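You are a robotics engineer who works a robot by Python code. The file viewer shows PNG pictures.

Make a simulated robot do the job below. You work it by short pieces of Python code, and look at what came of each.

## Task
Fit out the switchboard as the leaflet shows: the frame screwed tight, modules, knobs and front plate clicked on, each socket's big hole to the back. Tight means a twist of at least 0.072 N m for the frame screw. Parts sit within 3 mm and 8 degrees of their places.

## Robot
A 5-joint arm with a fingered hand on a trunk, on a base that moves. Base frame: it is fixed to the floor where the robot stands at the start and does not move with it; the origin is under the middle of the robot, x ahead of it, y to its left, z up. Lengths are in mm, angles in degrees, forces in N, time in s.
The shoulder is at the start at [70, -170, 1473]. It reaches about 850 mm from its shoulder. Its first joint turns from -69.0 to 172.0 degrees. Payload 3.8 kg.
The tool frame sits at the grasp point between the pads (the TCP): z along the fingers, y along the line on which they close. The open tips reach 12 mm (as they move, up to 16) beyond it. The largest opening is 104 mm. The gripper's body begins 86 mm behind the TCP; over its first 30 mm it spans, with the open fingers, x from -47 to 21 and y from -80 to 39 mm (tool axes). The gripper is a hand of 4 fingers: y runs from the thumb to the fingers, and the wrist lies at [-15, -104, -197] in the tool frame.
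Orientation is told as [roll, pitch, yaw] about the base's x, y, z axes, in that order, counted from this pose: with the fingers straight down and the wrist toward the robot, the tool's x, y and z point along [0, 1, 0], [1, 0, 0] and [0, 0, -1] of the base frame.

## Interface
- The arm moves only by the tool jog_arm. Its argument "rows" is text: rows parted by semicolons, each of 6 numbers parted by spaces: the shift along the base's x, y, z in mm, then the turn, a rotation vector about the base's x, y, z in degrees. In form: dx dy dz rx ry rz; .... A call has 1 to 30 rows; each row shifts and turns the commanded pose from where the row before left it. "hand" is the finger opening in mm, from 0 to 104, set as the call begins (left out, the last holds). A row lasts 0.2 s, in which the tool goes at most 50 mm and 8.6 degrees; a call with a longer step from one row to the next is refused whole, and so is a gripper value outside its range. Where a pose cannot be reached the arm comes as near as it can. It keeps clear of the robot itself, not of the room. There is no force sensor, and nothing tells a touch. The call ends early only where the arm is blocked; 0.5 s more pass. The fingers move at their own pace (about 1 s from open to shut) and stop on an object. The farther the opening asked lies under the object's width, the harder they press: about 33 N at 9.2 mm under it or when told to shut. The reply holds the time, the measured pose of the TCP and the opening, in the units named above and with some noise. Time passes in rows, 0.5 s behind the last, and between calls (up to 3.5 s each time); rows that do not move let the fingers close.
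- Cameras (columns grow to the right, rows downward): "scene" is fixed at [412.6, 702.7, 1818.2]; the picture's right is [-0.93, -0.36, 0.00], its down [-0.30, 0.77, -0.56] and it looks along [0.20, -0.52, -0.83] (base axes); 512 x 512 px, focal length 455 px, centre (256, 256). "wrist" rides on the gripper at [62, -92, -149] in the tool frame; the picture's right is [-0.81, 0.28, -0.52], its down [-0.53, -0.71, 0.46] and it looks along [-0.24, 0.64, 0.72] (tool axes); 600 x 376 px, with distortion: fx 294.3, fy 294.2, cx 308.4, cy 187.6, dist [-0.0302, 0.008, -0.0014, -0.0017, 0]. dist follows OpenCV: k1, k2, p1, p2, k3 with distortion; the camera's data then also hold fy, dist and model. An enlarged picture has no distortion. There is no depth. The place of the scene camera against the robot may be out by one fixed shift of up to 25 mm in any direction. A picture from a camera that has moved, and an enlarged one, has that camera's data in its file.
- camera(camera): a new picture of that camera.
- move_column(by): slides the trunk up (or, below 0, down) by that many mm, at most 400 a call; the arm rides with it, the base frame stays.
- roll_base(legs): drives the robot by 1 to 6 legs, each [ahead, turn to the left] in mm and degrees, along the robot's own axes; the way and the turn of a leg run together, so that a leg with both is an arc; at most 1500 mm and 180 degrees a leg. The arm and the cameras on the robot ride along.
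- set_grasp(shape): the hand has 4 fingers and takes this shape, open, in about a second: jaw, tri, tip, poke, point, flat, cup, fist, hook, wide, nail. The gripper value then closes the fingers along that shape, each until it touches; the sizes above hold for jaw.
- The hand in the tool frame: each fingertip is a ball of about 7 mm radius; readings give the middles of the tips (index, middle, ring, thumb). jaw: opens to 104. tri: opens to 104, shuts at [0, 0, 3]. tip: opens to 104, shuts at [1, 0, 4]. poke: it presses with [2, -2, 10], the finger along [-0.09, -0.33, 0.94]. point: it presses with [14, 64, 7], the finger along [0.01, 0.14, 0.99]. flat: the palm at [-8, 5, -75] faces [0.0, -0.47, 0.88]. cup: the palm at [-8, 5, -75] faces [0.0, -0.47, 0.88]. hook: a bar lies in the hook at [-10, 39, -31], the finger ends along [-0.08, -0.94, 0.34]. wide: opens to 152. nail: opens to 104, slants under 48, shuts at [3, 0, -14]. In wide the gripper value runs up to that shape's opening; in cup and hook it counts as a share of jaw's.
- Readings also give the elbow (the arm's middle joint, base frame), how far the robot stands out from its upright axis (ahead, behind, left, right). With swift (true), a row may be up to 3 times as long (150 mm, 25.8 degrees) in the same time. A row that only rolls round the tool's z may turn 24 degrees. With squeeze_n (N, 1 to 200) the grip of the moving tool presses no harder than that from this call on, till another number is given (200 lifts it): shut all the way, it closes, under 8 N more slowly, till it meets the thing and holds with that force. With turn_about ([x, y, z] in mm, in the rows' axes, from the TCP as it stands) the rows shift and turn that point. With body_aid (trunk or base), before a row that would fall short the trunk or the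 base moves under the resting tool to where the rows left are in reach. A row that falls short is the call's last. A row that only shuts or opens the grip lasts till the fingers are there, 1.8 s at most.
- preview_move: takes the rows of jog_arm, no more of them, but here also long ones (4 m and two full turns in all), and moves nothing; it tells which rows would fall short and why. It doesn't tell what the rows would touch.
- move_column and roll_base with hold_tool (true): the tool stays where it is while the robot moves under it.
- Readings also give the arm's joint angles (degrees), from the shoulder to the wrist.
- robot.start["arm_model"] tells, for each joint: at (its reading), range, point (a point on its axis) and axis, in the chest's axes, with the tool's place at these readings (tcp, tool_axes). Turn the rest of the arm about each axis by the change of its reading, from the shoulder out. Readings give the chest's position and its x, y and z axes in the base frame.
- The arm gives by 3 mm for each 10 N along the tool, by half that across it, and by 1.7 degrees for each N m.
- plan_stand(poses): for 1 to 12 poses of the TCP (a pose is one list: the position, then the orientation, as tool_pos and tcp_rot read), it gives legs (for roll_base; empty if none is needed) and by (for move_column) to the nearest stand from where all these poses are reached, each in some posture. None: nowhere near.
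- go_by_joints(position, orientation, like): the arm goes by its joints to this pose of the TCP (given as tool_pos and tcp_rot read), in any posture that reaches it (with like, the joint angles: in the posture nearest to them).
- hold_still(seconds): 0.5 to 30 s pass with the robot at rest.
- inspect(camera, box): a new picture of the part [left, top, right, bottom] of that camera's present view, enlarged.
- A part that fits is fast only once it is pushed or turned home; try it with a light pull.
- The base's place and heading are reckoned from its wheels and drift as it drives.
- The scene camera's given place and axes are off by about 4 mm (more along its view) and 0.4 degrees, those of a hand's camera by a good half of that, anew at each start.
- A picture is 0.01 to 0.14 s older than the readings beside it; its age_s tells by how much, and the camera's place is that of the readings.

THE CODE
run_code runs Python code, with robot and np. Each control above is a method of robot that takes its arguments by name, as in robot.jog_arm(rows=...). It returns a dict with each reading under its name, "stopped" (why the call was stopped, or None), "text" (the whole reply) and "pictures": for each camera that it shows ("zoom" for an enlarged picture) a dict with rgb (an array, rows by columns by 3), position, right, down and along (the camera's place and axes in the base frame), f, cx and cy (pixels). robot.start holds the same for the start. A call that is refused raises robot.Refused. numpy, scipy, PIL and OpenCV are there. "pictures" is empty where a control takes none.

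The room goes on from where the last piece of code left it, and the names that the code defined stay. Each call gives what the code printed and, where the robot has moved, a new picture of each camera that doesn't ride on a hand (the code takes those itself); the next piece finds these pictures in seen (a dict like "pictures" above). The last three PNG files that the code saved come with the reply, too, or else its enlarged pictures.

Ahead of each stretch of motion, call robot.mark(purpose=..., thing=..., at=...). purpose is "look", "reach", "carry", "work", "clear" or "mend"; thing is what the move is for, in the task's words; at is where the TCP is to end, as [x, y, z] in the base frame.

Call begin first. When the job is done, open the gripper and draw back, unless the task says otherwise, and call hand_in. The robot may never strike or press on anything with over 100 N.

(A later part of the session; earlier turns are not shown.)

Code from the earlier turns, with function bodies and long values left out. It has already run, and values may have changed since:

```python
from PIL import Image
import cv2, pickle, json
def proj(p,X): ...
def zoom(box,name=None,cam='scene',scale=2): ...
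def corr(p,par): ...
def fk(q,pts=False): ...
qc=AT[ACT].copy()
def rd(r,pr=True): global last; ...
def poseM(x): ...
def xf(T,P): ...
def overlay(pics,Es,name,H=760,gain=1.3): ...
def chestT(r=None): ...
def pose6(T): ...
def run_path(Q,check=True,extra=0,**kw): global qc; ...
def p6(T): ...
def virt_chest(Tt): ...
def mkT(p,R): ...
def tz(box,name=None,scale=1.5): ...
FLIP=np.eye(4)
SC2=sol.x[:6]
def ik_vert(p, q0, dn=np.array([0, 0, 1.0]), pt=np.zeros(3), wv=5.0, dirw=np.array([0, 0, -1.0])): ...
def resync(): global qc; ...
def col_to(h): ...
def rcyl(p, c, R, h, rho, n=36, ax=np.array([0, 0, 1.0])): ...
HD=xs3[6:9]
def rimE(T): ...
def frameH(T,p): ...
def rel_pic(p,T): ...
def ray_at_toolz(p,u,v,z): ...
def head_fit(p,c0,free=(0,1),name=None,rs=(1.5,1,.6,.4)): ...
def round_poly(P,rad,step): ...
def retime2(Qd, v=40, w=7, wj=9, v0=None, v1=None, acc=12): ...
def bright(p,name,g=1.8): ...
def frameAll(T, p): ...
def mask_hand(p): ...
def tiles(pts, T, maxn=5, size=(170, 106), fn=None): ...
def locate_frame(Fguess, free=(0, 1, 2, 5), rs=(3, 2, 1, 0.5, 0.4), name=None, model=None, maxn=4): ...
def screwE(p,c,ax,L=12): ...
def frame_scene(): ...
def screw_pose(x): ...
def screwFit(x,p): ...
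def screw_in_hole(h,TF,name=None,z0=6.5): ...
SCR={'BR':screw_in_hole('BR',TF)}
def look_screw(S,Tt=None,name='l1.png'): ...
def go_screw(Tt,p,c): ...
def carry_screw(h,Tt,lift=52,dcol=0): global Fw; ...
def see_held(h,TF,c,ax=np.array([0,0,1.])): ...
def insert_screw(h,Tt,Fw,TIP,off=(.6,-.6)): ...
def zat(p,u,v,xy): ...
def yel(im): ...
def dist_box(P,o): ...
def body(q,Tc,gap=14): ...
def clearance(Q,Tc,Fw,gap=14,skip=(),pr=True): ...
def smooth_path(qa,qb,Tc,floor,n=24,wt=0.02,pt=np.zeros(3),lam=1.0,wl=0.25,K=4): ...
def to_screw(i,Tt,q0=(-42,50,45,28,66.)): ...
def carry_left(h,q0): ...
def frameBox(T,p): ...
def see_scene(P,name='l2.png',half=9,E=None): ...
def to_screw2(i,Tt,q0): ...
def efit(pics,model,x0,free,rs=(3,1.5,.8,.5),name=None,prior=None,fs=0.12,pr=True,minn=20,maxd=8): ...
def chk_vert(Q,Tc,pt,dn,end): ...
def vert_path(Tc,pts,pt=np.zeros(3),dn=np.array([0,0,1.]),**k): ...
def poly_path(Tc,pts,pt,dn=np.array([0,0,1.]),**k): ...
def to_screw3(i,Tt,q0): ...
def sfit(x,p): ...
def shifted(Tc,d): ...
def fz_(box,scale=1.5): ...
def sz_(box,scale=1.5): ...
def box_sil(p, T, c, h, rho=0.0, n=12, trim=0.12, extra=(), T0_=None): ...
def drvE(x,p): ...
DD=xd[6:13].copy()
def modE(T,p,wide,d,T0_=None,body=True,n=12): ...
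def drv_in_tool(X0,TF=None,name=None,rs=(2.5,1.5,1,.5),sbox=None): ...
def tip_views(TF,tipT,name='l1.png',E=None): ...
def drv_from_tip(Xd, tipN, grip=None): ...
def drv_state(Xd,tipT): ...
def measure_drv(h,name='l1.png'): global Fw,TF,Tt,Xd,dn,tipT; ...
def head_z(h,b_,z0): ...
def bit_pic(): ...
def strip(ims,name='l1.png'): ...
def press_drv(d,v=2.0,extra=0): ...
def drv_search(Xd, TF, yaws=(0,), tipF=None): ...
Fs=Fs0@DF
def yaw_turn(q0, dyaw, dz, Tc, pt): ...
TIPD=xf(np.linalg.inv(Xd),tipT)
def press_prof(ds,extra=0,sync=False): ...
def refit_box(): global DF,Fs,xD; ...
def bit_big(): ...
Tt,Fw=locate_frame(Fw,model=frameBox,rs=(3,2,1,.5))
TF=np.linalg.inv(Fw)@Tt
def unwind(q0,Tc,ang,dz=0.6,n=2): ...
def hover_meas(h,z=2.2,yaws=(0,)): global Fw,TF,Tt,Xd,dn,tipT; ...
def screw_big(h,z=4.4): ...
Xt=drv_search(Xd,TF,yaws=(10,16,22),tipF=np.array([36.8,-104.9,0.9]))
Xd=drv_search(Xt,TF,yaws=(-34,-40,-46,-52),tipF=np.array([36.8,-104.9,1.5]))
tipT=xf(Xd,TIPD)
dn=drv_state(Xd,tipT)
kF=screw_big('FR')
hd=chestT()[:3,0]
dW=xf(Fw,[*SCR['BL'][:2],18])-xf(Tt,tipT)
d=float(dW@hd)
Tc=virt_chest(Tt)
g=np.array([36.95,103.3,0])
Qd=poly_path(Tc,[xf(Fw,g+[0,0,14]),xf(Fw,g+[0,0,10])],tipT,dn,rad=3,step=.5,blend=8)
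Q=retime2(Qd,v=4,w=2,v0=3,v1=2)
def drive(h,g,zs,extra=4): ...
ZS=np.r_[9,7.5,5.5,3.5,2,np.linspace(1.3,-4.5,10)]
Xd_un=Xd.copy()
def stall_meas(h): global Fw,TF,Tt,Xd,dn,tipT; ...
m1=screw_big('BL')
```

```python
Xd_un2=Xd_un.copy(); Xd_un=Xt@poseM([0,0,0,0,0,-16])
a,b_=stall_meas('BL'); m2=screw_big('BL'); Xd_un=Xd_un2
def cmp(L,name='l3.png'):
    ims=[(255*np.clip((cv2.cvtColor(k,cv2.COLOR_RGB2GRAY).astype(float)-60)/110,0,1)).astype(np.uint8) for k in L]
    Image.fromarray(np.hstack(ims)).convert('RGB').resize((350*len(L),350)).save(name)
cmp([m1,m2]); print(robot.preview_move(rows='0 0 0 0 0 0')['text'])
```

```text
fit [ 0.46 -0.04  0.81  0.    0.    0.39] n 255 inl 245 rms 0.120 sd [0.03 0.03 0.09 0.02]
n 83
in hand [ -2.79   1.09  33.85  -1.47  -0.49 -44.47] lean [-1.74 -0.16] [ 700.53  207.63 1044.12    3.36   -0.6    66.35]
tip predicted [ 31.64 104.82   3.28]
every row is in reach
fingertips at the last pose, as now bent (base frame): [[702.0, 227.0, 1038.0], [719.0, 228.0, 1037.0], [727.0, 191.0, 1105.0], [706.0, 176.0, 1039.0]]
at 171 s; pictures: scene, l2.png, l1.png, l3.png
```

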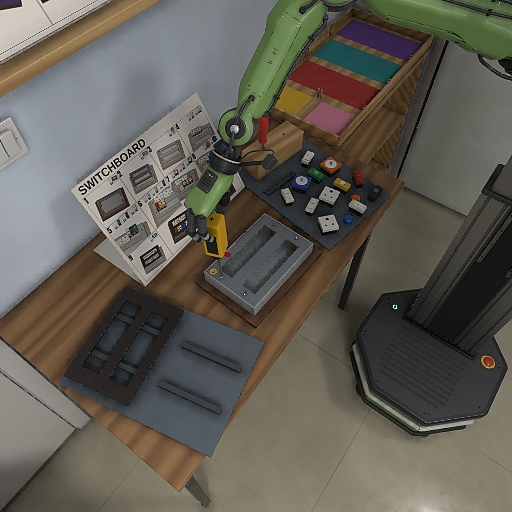

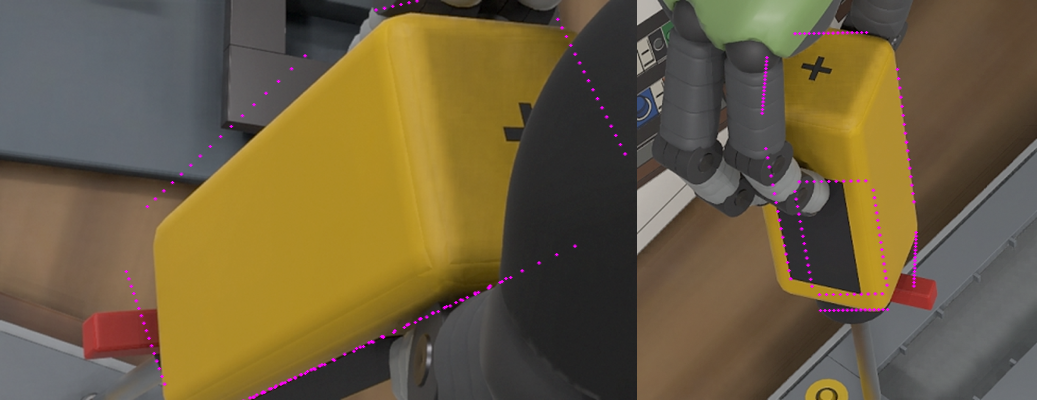

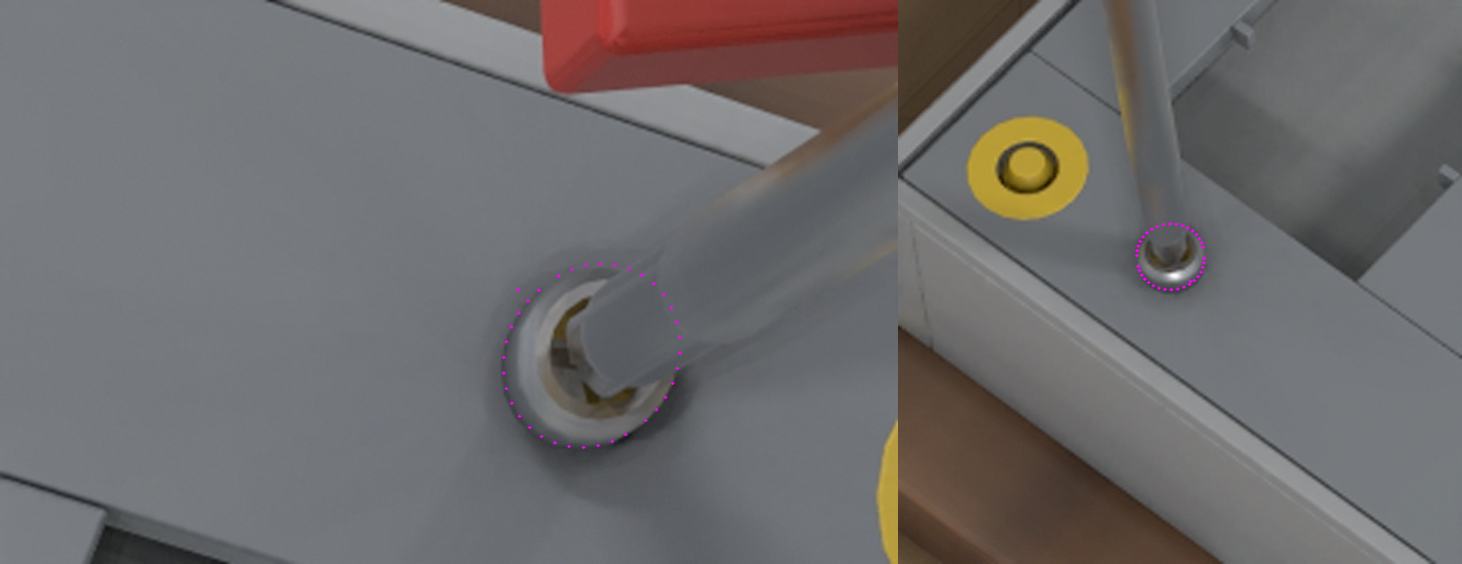

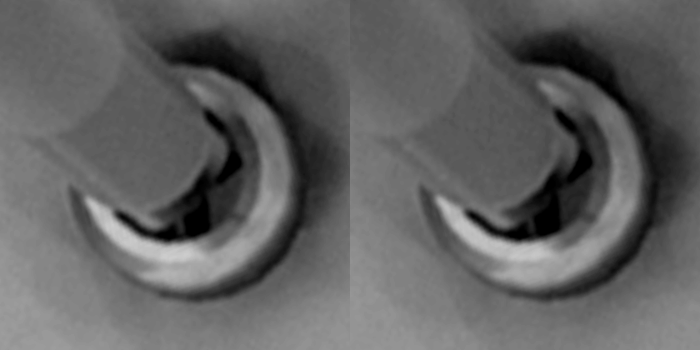

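```python
def drv_search2(Xs,TF,tipF=None):
    ps=[mask_hand(tz(b)) for b in ([200,200,370,306],[250,170,400,264])]
    u=proj(corr(robot.start['pictures']['scene'],SC2),xf(Fs@TF@Xs[0],[0,0,-70])); ps=[ps[0],rel_pic(corr(zoom([u[0]-32,u[1]-32,u[0]+32,u[1]+32],None,scale=1.5),SC2),Fs@TF),ps[1]]; best=None
    for X in Xs:
        if tipF is not None: X=drv_from_tip(X,xf(np.linalg.inv(TF),tipF))
        try: x=efit(ps,lambda x,p:drvE(np.r_[p6(X@poseM(x)),DD],p),np.zeros(6),range(6),rs=(3,2,1,.5),prior=lambda y:y*np.array([.05,.05,.2,.2,.2,.05]),pr=False,maxd=12)
        except Exception as e: continue
        if best is None or efit.n>best[0]: best=(efit.n,X@poseM(x))
    overlay(ps[:2],[drvE(np.r_[p6(best[1]),DD],p) for p in ps[:2]],'l2.png',H=400); print('n',best[0]); return best[1]
def twisted(tw):  # the usual way the driver sits for a twist tw (deg) from square
    return np.linalg.inv(FLIP)@poseM([-3.3,4.2-0.3*tw,30.5,-1,-2,-90+tw])
def stall_meas(h,tws=(10,16,22,28,34),z=1.2):
    global Tt,Fw,TF,Xd,tipT,dn
    Tt,Fw=locate_frame(Fw,model=frameBox,rs=(4,3,2,1,.5)); TF=np.linalg.inv(Fw)@Tt
    Xd=drv_search2([mkT(np.array([dx,0,0.]),np.eye(3))@twisted(t) for t in tws for dx in (-2,0,2)],TF,tipF=np.r_[SCR[h][:2],z]); tipT=xf(Xd,TIPD); dn=drv_state(Xd,tipT); print('in hand',p6(FLIP@Xd),'lean',np.degrees(np.arcsin((TF[:3,:3]@dn)[:2])),pose6(Tt))
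    return tip_views(TF,tipT,E=lambda p:rcyl(p,[*SCR[h][:2],2.2],*HD))
a,b_=stall_meas('BL')
```

```text
fit [ 0.02 -0.01  0.06  0.    0.    0.01] n 285 inl 272 rms 0.119 sd [0.03 0.03 0.09 0.02]
n 150
in hand [ -3.15  -4.73  31.42  -1.45  -0.69 -60.52] lean [-1.87 -0.39] [ 700.53  207.63 1044.12    3.36   -0.6    66.35]
tip predicted [ 36.73 102.95   0.5 ]
at 171 s; pictures: l2.png, l1.png
```

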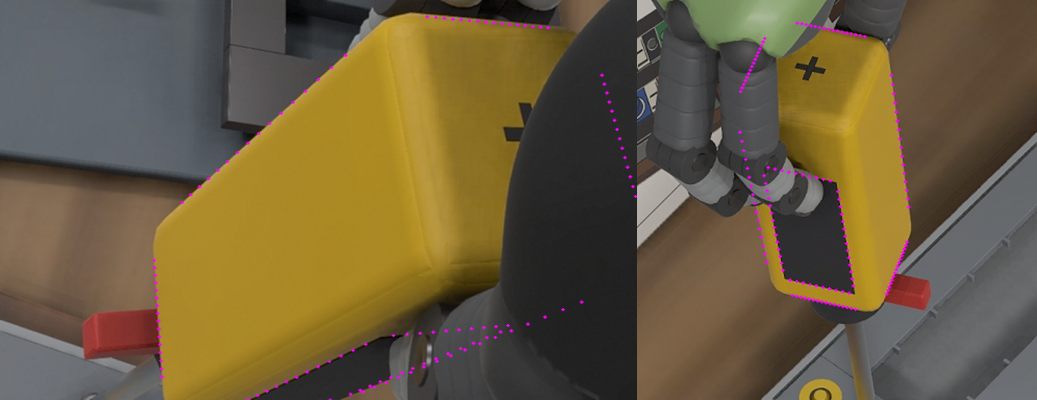

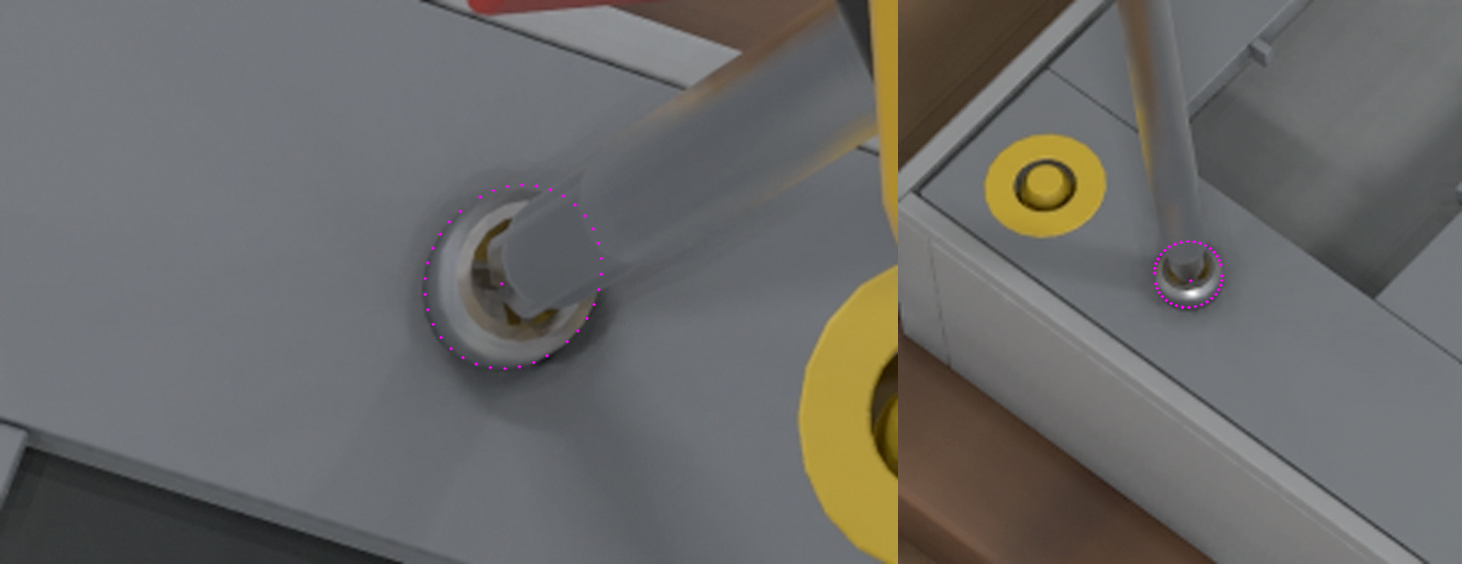

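```python
Tc=Tt@np.linalg.inv(fk(qc))
R_=[yaw_turn(qc,a_,z_,Tc,tipT) for a_,z_ in ((2,1),(4,2),(6,3),(8,4),(10,4.7),(12,5.2))]; print(R_[-1])
U=[r[0] for r in R_]
run_path(np.vstack([[qc],U])); print(last['fingertips'])
a,b_=stall_meas('BL',tws=(-16,-10,-4,2,8,14,20),z=1.5); m3=screw_big('BL'); cmp([m2,m3])
```

```text
(array([-50.55, 109.08,  84.12,   7.6 , 106.95]), array([-0.05, -0.1 ,  0.11,  1.27, -3.43, -0.14]))
t 172.3 tcp [690.4, 202.2, 1046.4] [0.2, -1.8, 77.2] gap 28.8 q [-50.5 109.1  84.    7.8 107.4] base [59.9, -116.6, 74.9] chest [57.8, -119.0, 1394.8]  
   cmd [ 689.82  202.94 1045.27   -0.06   -1.9    77.46] dq [ 0.05  0.02 -0.12  0.2   0.45]
[[8.4, 22.0, 3.5], [-9.8, 22.9, 3.9], [-25.1, -3.9, -66.1], [-1.3, -27.6, 2.7]]
fit [ 0.61  1.61 -2.6   0.    0.   -0.49] n 252 inl 226 rms 0.142 sd [0.03 0.04 0.12 0.02]
n 130
in hand [ -2.85   3.72  28.19   0.03  -3.7  -86.91] lean [3.44 2.16] [ 690.9   203.04 1045.04    0.23   -1.93   77.24]
tip predicted [ 38.39 104.2    1.44]
at 172 s; pictures: scene, l2.png, l1.png, l3.png
```

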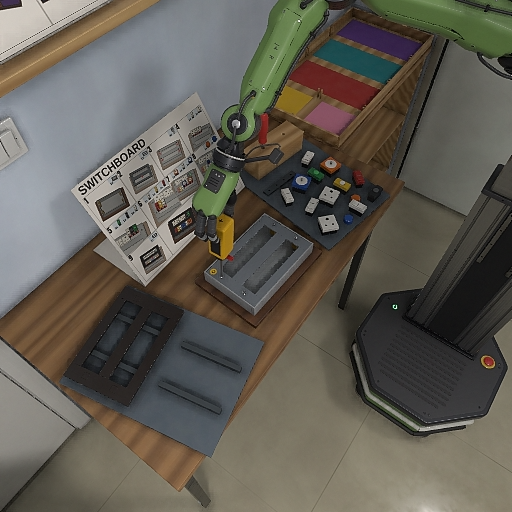

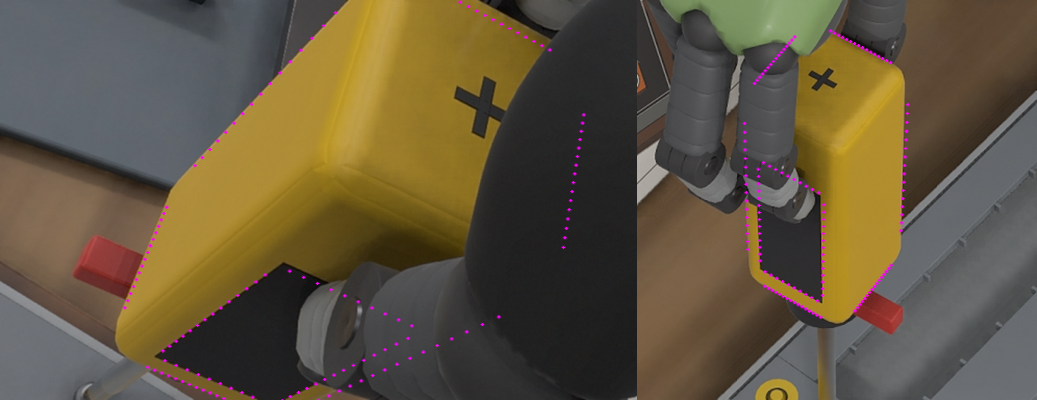

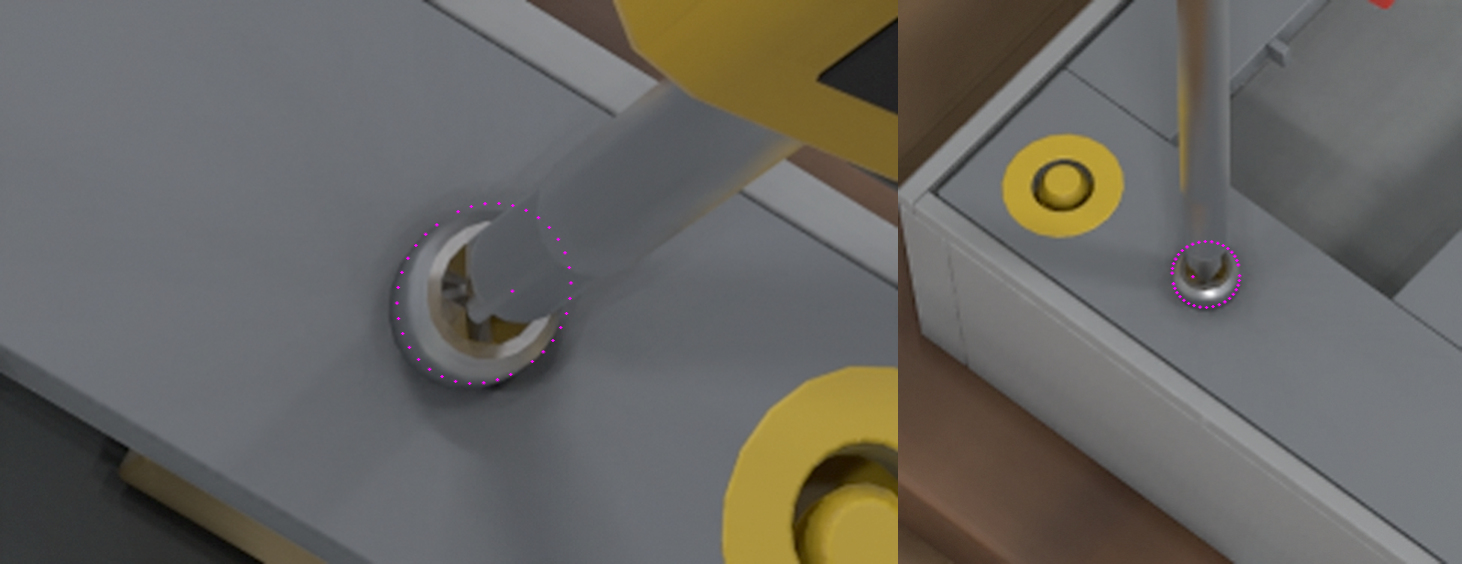

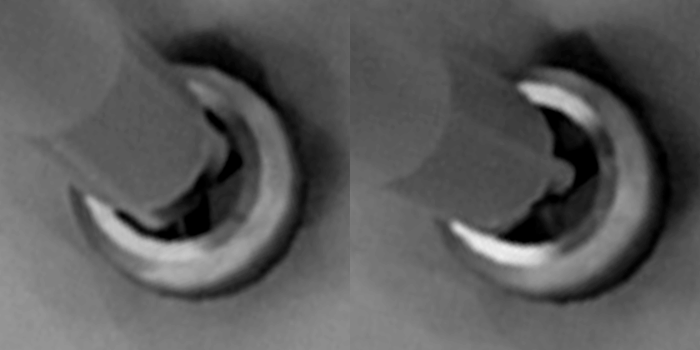

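```python
Xd=np.linalg.inv(FLIP)@poseM([-3.2,3.7,29.5,-0.3,-3.3,-87]); tipT=xf(Xd,TIPD); dn=drv_state(Xd,tipT)
resync(); Tc=virt_chest(Tt); P0=xf(TF,tipT); print(P0)
Qd=poly_path(Tc,[xf(Fw,[P0[0],P0[1],16]),xf(Fw,[*SCR['FL'][:2],16]),xf(Fw,[*SCR['FL'][:2],11.5])],tipT,dn,rad=4,step=1,blend=35)
Q=retime2(Qd,v=16,w=4,v0=2.5,v1=3)
robot.mark(purpose='carry',thing='power driver to the front left frame screw',at=(Tc@fk(Q[-1]))[:3,3].round(0).tolist())
run_path(Q); refit_box(); a,b_=hover_meas('FL',z=5.55,yaws=(0,5))
m4=screw_big('BL'); cmp([m2,m3,m4])
```

```text
[ 37.11 102.34   2.61]
t 175.2 tcp [631.9, 230.0, 1054.7] [3.3, 0.0, 82.6] gap 28.8 q [-50.1 114.4  90.5   7.5 110.4] base [59.9, -116.6, 74.9] chest [57.9, -119.0, 1394.8]  
   cmd [ 632.26  229.66 1055.3     3.3    -0.21   82.35] dq [-0.1   0.16 -0.19  0.31  0.05]
fit [-7.3  -4.89  0.    0.    0.   -3.03] n 294 inl 285 rms 0.112 sd [0.01 0.02 0.01]
fit [-0.53 -0.75  2.87  0.    0.    0.51] n 157 inl 146 rms 0.119 sd [0.03 0.04 0.12 0.02]
n 173
in hand [ -3.43   3.61  30.34  -0.18  -2.74 -85.63] lean [-0.5  -0.35]
tip predicted [-36.78 103.55  10.58]
at 175 s; pictures: scene, l2.png, l1.png, l3.png
```

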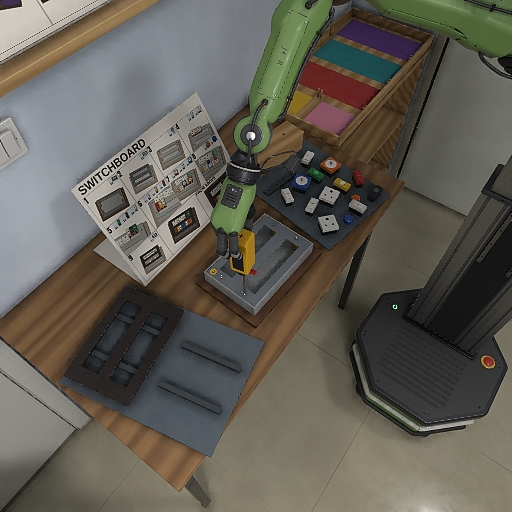

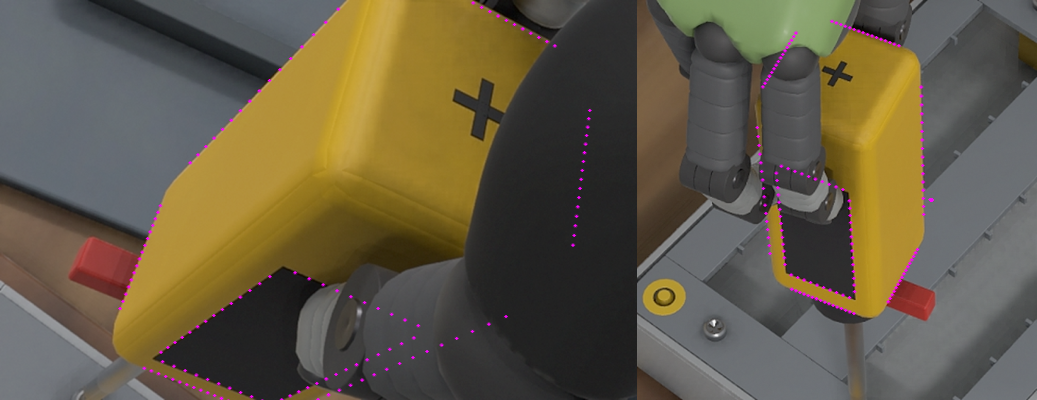

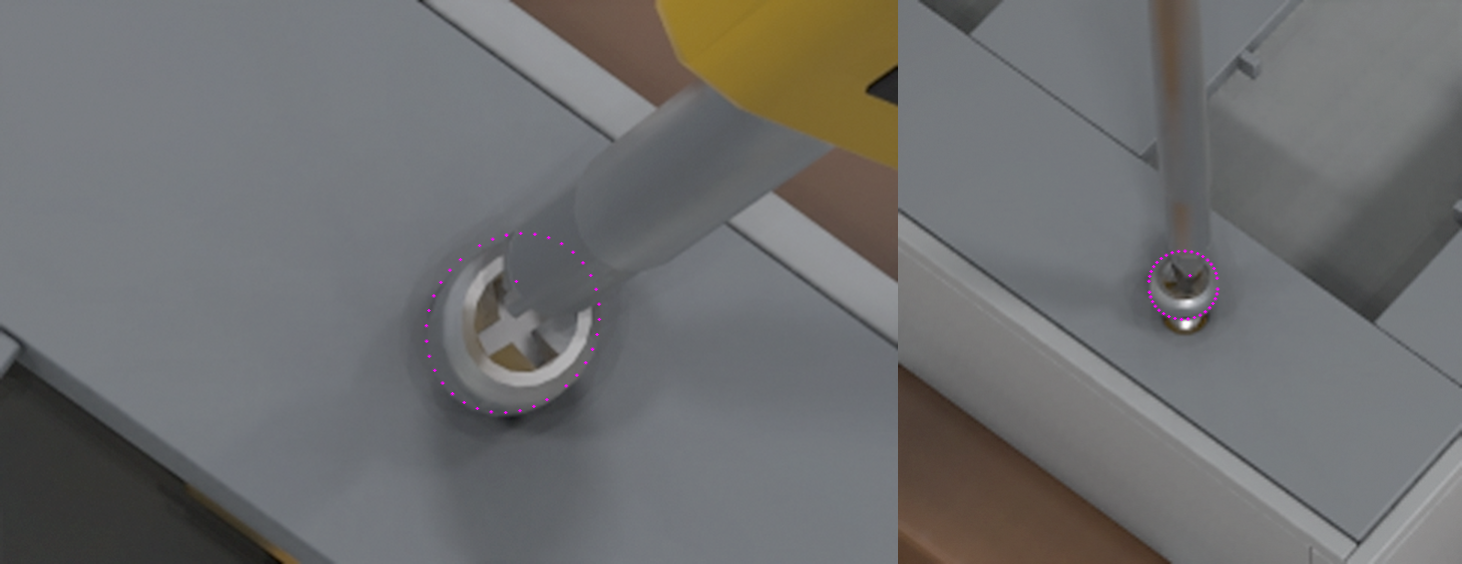

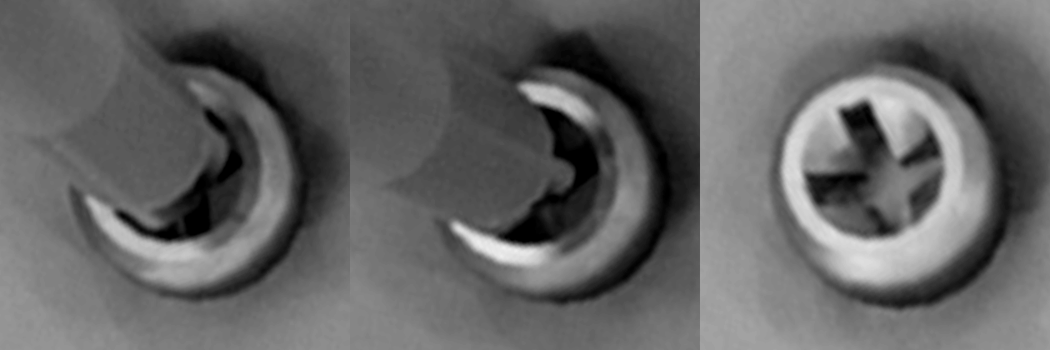

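```python
drive('FL',[-35.1,103.15],ZS,extra=8)
for _ in range(4): robot.camera(camera='wrist')
a,b_=stall_meas('FL',tws=(4,10,16,22,28,34)); n1=screw_big('FL'); cmp([n1])
```

```text
t 180.3 tcp [631.1, 230.0, 1043.6] [2.5, -0.5, 73.4] gap 26.6 q [-51.9 115.3  94.4  -3.1 117.9] base [59.9, -116.6, 74.9] chest [58.9, -119.7, 1394.2]  
   cmd [ 633.19  228.16 1040.37    2.56   -0.13   72.6 ] dq [ 0.56 -0.27  0.04  0.44 -0.97]
[[8.7, 17.0, 3.0], [-6.9, 25.5, 4.2], [-25.1, -3.9, -66.1], [-16.5, -26.0, 0.0]]
fit [ 1.05  0.43 -0.55  0.    0.   -0.17] n 113 inl 105 rms 0.099 sd [0.05 0.05 0.13 0.03]
n 126
in hand [ -3.33  -5.98  32.87  -0.86  -0.04 -59.11] lean [-1.94 -0.21] [ 631.85  229.18 1043.81    2.63   -0.84   73.53]
tip predicted [-35.52 103.     1.65]
at 180 s; pictures: scene, l2.png, l1.png, l3.png
```

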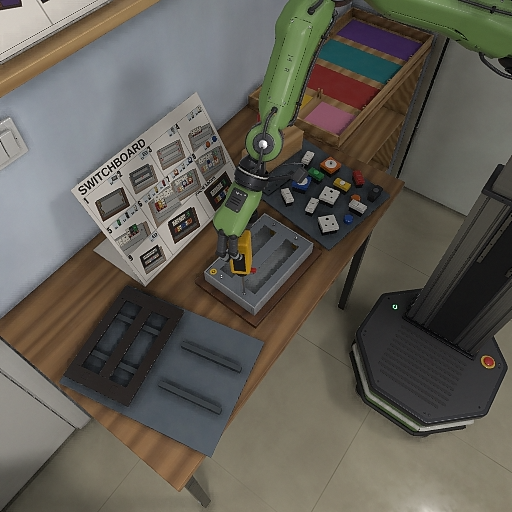

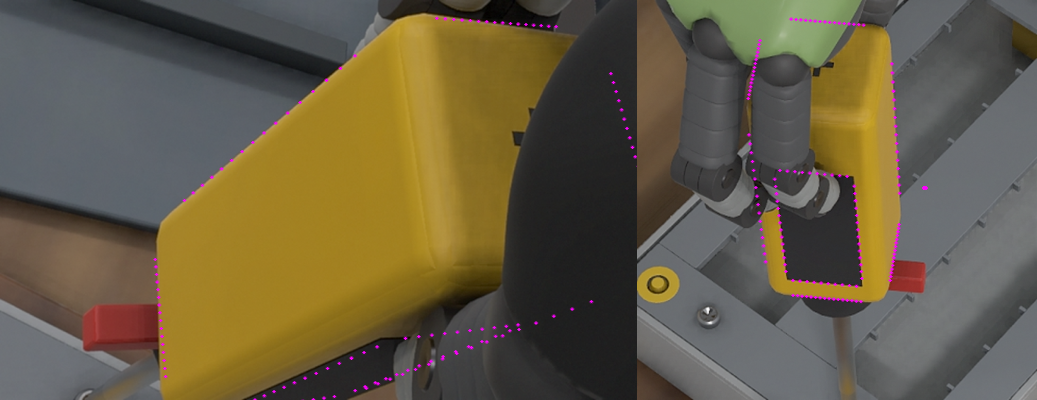

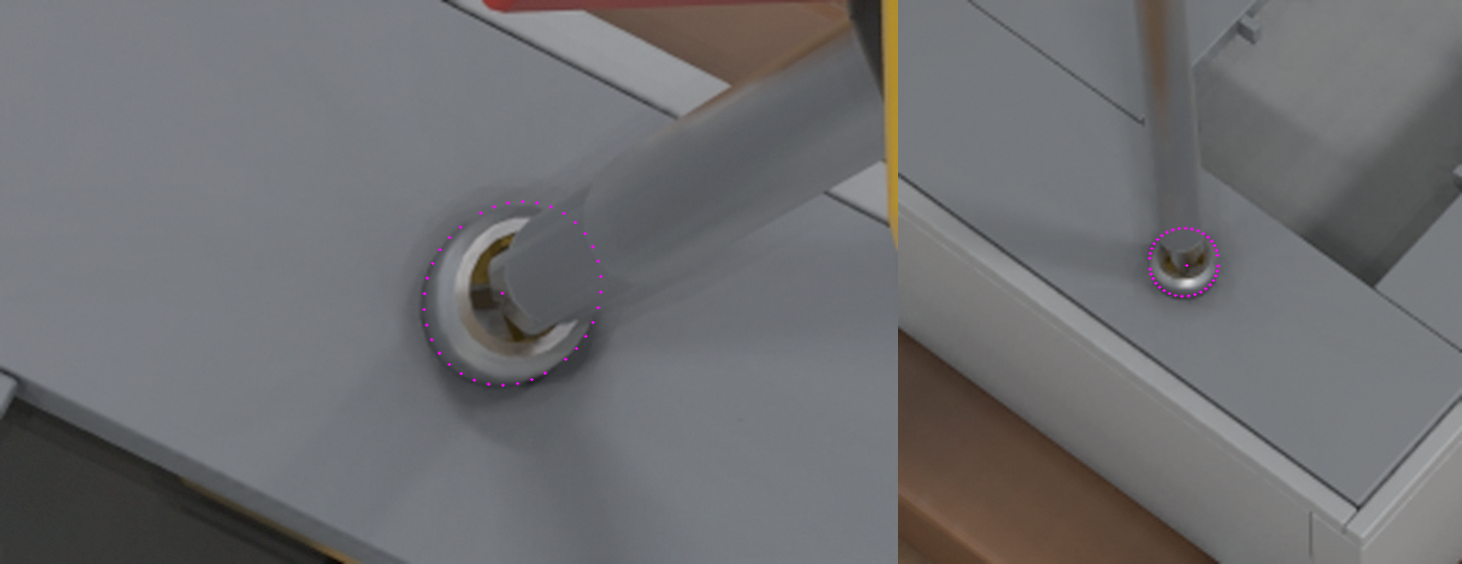

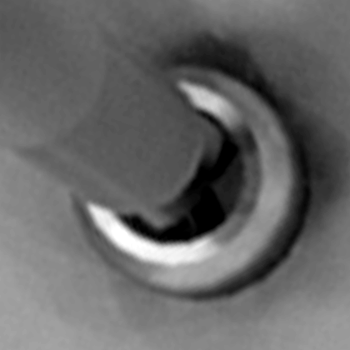

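```python
def ease(h,prof=((2,1),(4,2),(6,3),(8,4),(10,4.7),(12,5.2))):
    Tc=Tt@np.linalg.inv(fk(qc)); R_=[yaw_turn(qc,a_,z_,Tc,tipT) for a_,z_ in prof]; print(R_[-1])
    run_path(np.vstack([[qc],[r[0] for r in R_]])); print(last['fingertips'])
    return stall_meas(h,tws=(-16,-10,-4,2,8,14,20),z=1.5)
a,b_=ease('FL'); n2=screw_big('FL'); cmp([n1,n2])
```

```text
(array([-48.32, 110.11,  95.74,   0.99, 102.61]), array([-0.04, -0.16,  0.17,  2.44, -2.93, -0.14]))
t 182.3 tcp [620.8, 222.2, 1045.6] [0.0, -2.6, 84.6] gap 29.9 q [-48.4 110.5  95.9   0.7 103. ] base [59.9, -116.6, 74.9] chest [57.3, -119.6, 1394.5]  
   cmd [ 620.99  220.49 1045.18    0.02   -2.76   84.67] dq [-0.08  0.39  0.16 -0.29  0.39]
[[9.1, 22.1, 4.1], [-7.8, 24.3, 3.6], [-25.1, -3.9, -66.1], [-2.0, -27.6, 2.1]]
fit [-0.77 -0.47 -1.97  0.    0.   -0.52] n 91 inl 81 rms 0.126 sd [0.08 0.09 0.22 0.03]
n 127
in hand [ -0.43   2.12  30.01  -0.64  -2.71 -83.53] lean [2.35 2.56] [ 620.86  220.77 1046.07    0.04   -2.65   84.51]
tip predicted [-36.35 103.85   3.57]
at 182 s; pictures: scene, l2.png, l1.png, l3.png
```

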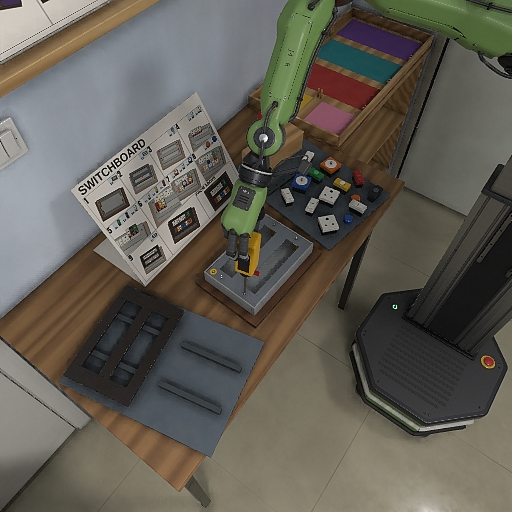

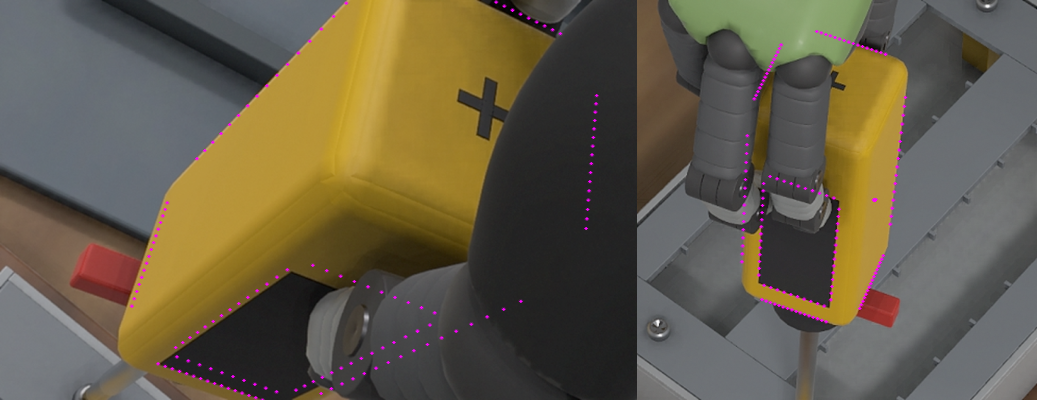

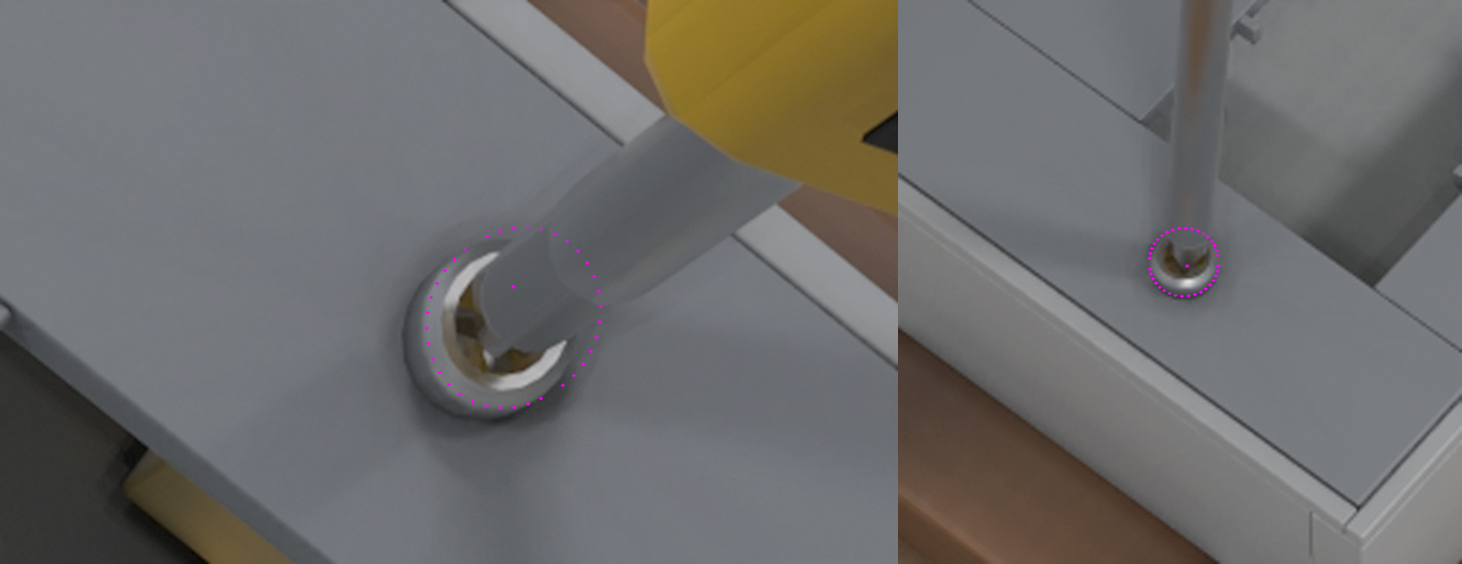

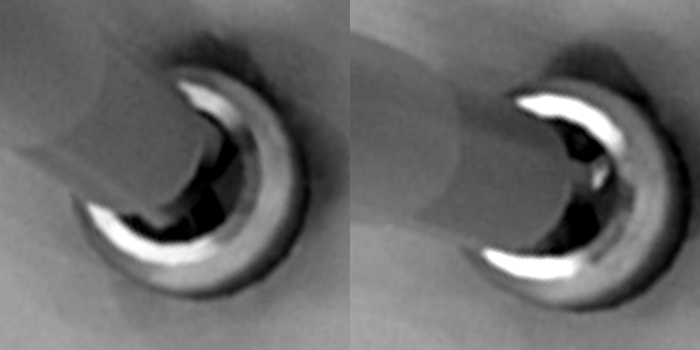

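```python
Xd=np.linalg.inv(FLIP)@poseM([-3.3,3.0,30,-0.4,-2.8,-84.5]); tipT=xf(Xd,TIPD); dn=drv_state(Xd,tipT)
resync(); Tc=virt_chest(Tt); P0=xf(TF,tipT); print(P0)
Qd=poly_path(Tc,[xf(Fw,[P0[0],P0[1],11]),xf(Fw,[P0[0]-8,P0[1],17])],tipT,dn,rad=4,step=1,blend=18)
Q=retime2(Qd,v=7,w=3,v0=2.5,v1=3)
robot.mark(purpose='carry',thing='power driver to the front right frame screw, to make sure it is tight',at=xf(Fw,[-35,-105,205]).round(0).tolist())
run_path(Q); refit_box()
Tt,Fw=locate_frame(Fw,model=frameBox,rs=(4,3,2,1,.5)); TF=np.linalg.inv(Fw)@Tt; print(xf(TF,tipT)); n3=screw_big('FL'); cmp([n1,n2,n3])
assert xf(TF,tipT)[2]>12
hd=chestT()[:3,0]; dW=xf(Fw,[*SCR['FR'][:2],17])-xf(Tt,tipT); d=float(dW@hd); print(d,dW-d*hd)
rd(robot.roll_base(legs=[[round(d,1),0]]))
for _ in range(3): robot.camera(camera='wrist')
a,b_=hover_meas('FR',z=2.2,yaws=(0,-4))
```

```text
[-36.52 101.65   3.48]
t 183.6 tcp [624.4, 231.0, 1058.4] [2.6, -0.4, 87.4] gap 30.1 q [-49.1 114.2  91.2   9.4 106. ] base [59.9, -116.6, 74.9] chest [57.5, -119.8, 1394.2]  
   cmd [ 622.4   231.18 1059.2     2.68   -0.24   87.29] dq [ 0.19 -0.47  0.04 -0.04 -0.57]
fit [-7.31 -4.88  0.    0.    0.   -3.03] n 286 inl 276 rms 0.112 sd [0.01 0.03 0.01]
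fit [0.83 0.02 1.05 0.   0.   0.7 ] n 133 inl 130 rms 0.102 sd [0.03 0.06 0.2  0.02]
[-42.15 104.17  13.32]
-209.14096275212492 [-0.15  0.04  2.87]
t 185.8 tcp [567.1, 27.7, 1057.8] [2.5, -0.5, 87.3] gap 30.1 q [-49.1 114.2  91.2   9.3 105.9] base [2.8, -324.9, 74.8] chest [2.2, -320.8, 1394.9]  
fit [-2.37 -0.6   4.22  0.    0.    0.01] n 155 inl 144 rms 0.084 sd [0.01 0.04 0.1  0.01]
n 116
in hand [ -5.51   4.06  26.19   2.    -3.31 -88.21] lean [0.16 2.49]
tip predicted [-34.87 -99.33   7.27]
at 186 s; pictures: scene, l3.png, l2.png, l1.png
```

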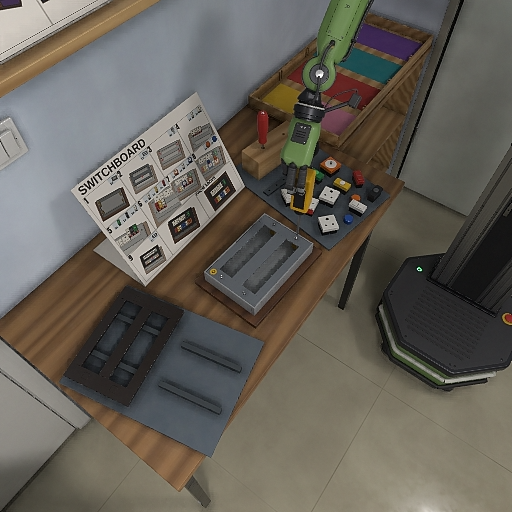

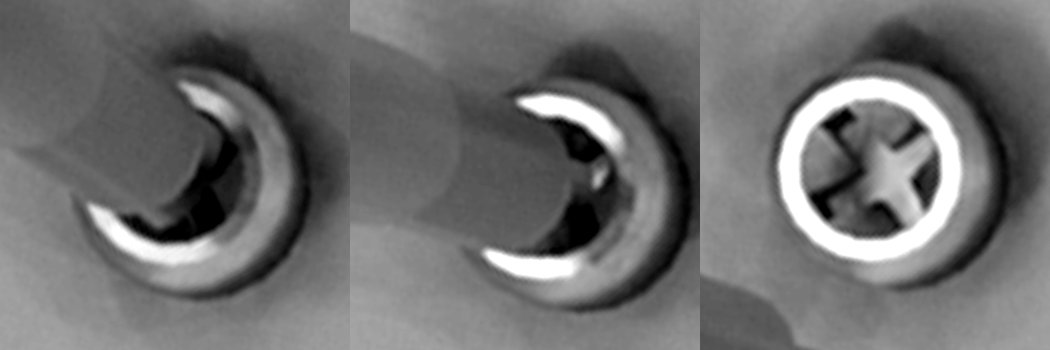

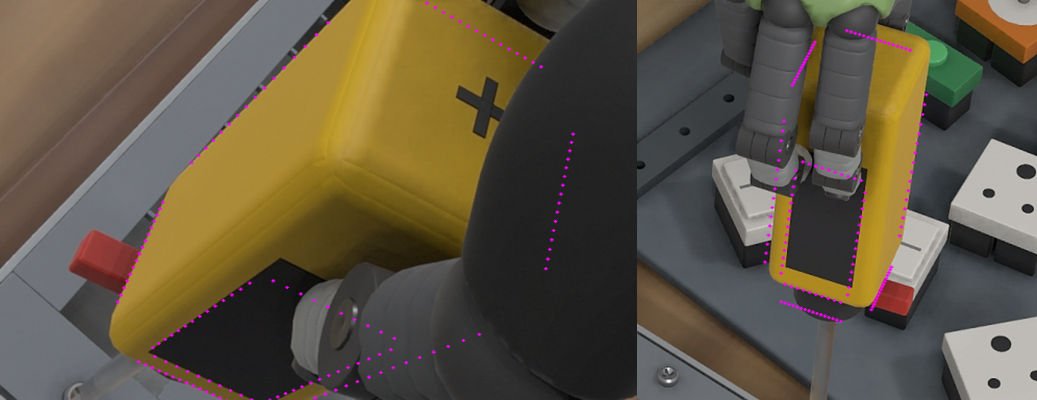

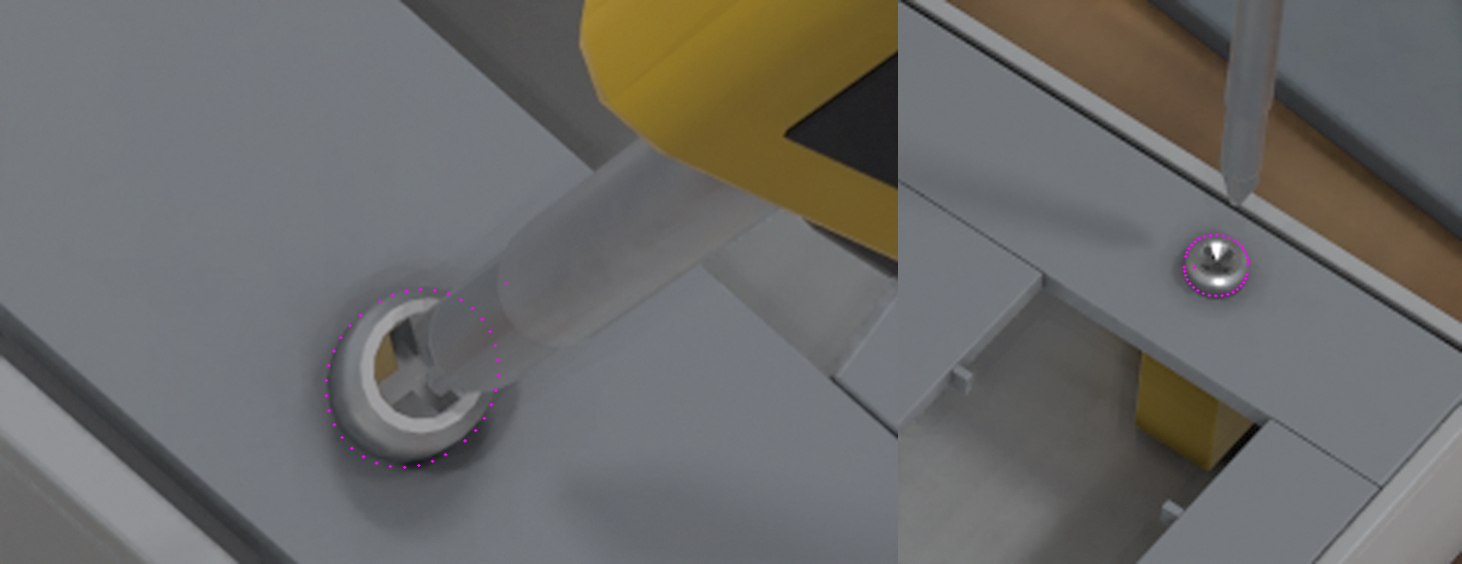

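```python
Xd=np.linalg.inv(FLIP)@poseM([-3.3,3.5,30,-0.4,-2.8,-87])
Tt,Fw=locate_frame(Fw,model=frameBox,rs=(4,3,2,1,.5)); TF=np.linalg.inv(Fw)@Tt; print(p6(Fw),pose6(Tt))
Xd=drv_search2([Xd,twisted(2),twisted(5)],TF); tipT=xf(Xd,TIPD); dn=drv_state(Xd,tipT); print('in hand',p6(FLIP@Xd),'lean',np.degrees(np.arcsin((TF[:3,:3]@dn)[:2])))
a,b_=tip_views(TF,tipT,E=lambda p:rcyl(p,[*SCR['FR'][:2],2.2],*HD))
```

```text
fit [-0.08  1.05 -3.15  0.    0.    0.01] n 161 inl 151 rms 0.114 sd [0.02 0.05 0.14 0.01]
[630.88 117.62 854.87   0.2    0.22 -17.17] [ 568.33   27.71 1058.16    2.57   -0.6    87.41]
n 165
in hand [ -3.26   3.44  30.91  -0.19  -2.38 -88.4 ] lean [-0.12  0.12]
tip predicted [ -35.65 -107.09   14.91]
at 186 s; pictures: l2.png, l1.png
```

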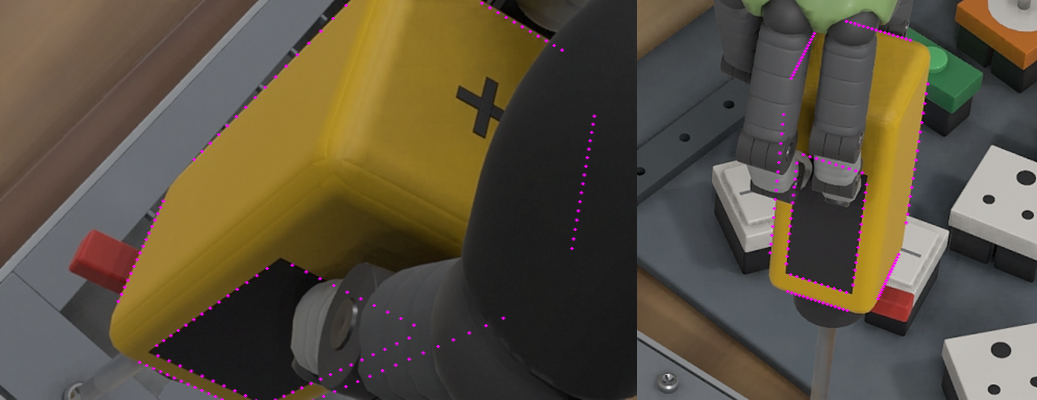

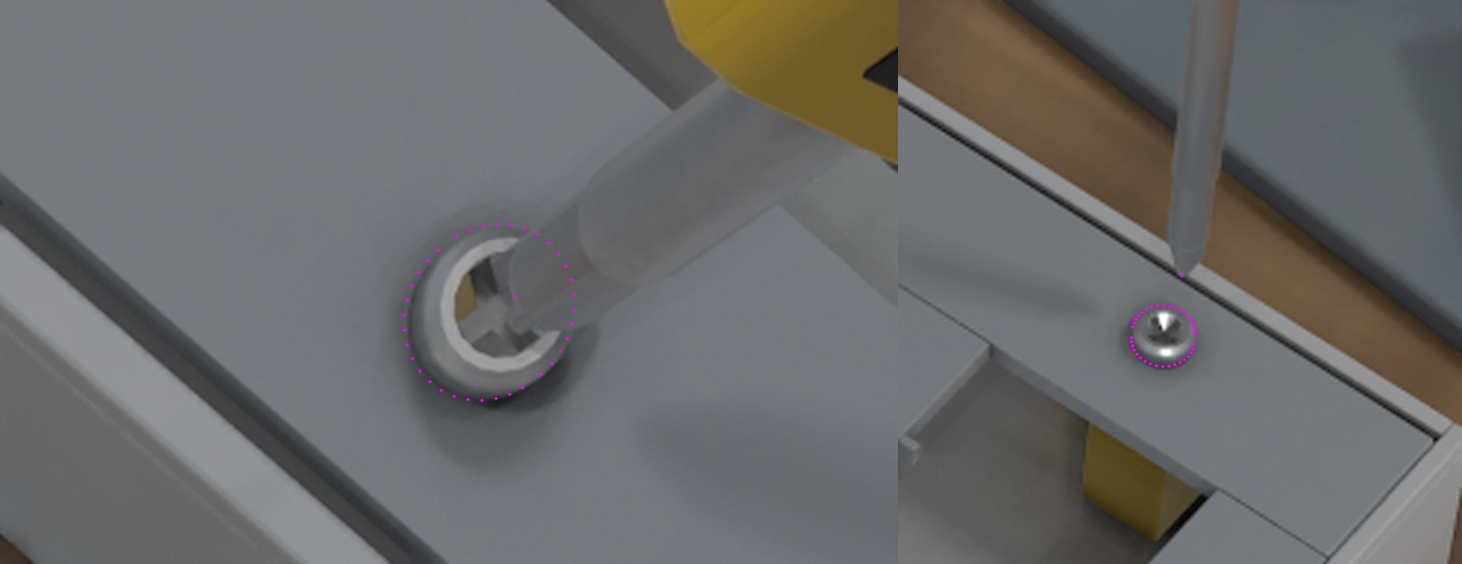

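```python
def drive(h,g,zs,extra=4):
    resync(); Tc=virt_chest(Tt); Ti=np.linalg.inv(Tc); P0=xf(TF,tipT); d0=fk(qc)[:3,:3]@dn; dw=Ti[:3,:3]@[0,0,-1.]; Q=[qc.copy()]
    for k,z in enumerate(zs):
        b=min(1,(k+1)/2); d=d0*(1-b)+dw*b; p=np.r_[P0[:2]*(1-b)+np.array(g)*b,z]
        q,e=ik_vert(xf(Ti,xf(Fw,p)),Q[-1],dn,tipT,dirw=d/np.linalg.norm(d)); Q.append(q); assert np.abs(e).max()<.3
    robot.mark(purpose='work',thing='front right frame screw',at=(Tc@fk(Q[-1]))[:3,3].round(0).tolist())
    run_path(Q,extra=extra); print(last['fingertips'])
p0=screw_big('FR')
drive('FR',[-35.1,-104.6],[12.5,9.5,6.5,4,2,0,-2,-3.6,-4.8],extra=5)
a,b_=stall_meas('FR',tws=(4,10,16,22,28,34)); p1=screw_big('FR'); cmp([kF,p0,p1])
```

```text
t 189.1 tcp [568.6, 30.0, 1044.1] [2.2, -0.6, 71.2] gap 29.5 q [-52.6 117.   96.1  -6.4 121.1] base [2.9, -324.9, 74.8] chest [-0.7, -325.3, 1394.5]  
   cmd [ 567.84   27.17 1040.83    2.13   -0.29   70.53] dq [ 0.55 -0.35 -0.08  0.66 -0.86]
[[5.9, 23.3, 4.5], [-11.2, 17.7, 2.2], [-25.1, -3.9, -66.1], [16.0, -27.0, 2.3]]
fit [ 0.81 -1.7  -0.74  0.    0.   -0.17] n 128 inl 108 rms 0.096 sd [0.03 0.05 0.07 0.02]
n 81
in hand [ -2.54   5.37  31.88  -1.04  -3.96 -85.64] lean [ 1.84 -0.41] [ 568.49   28.57 1043.26    2.35   -0.65   71.26]
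tip predicted [ -31.76 -105.51    1.9 ]
at 189 s; pictures: scene, l2.png, l1.png, l3.png
```

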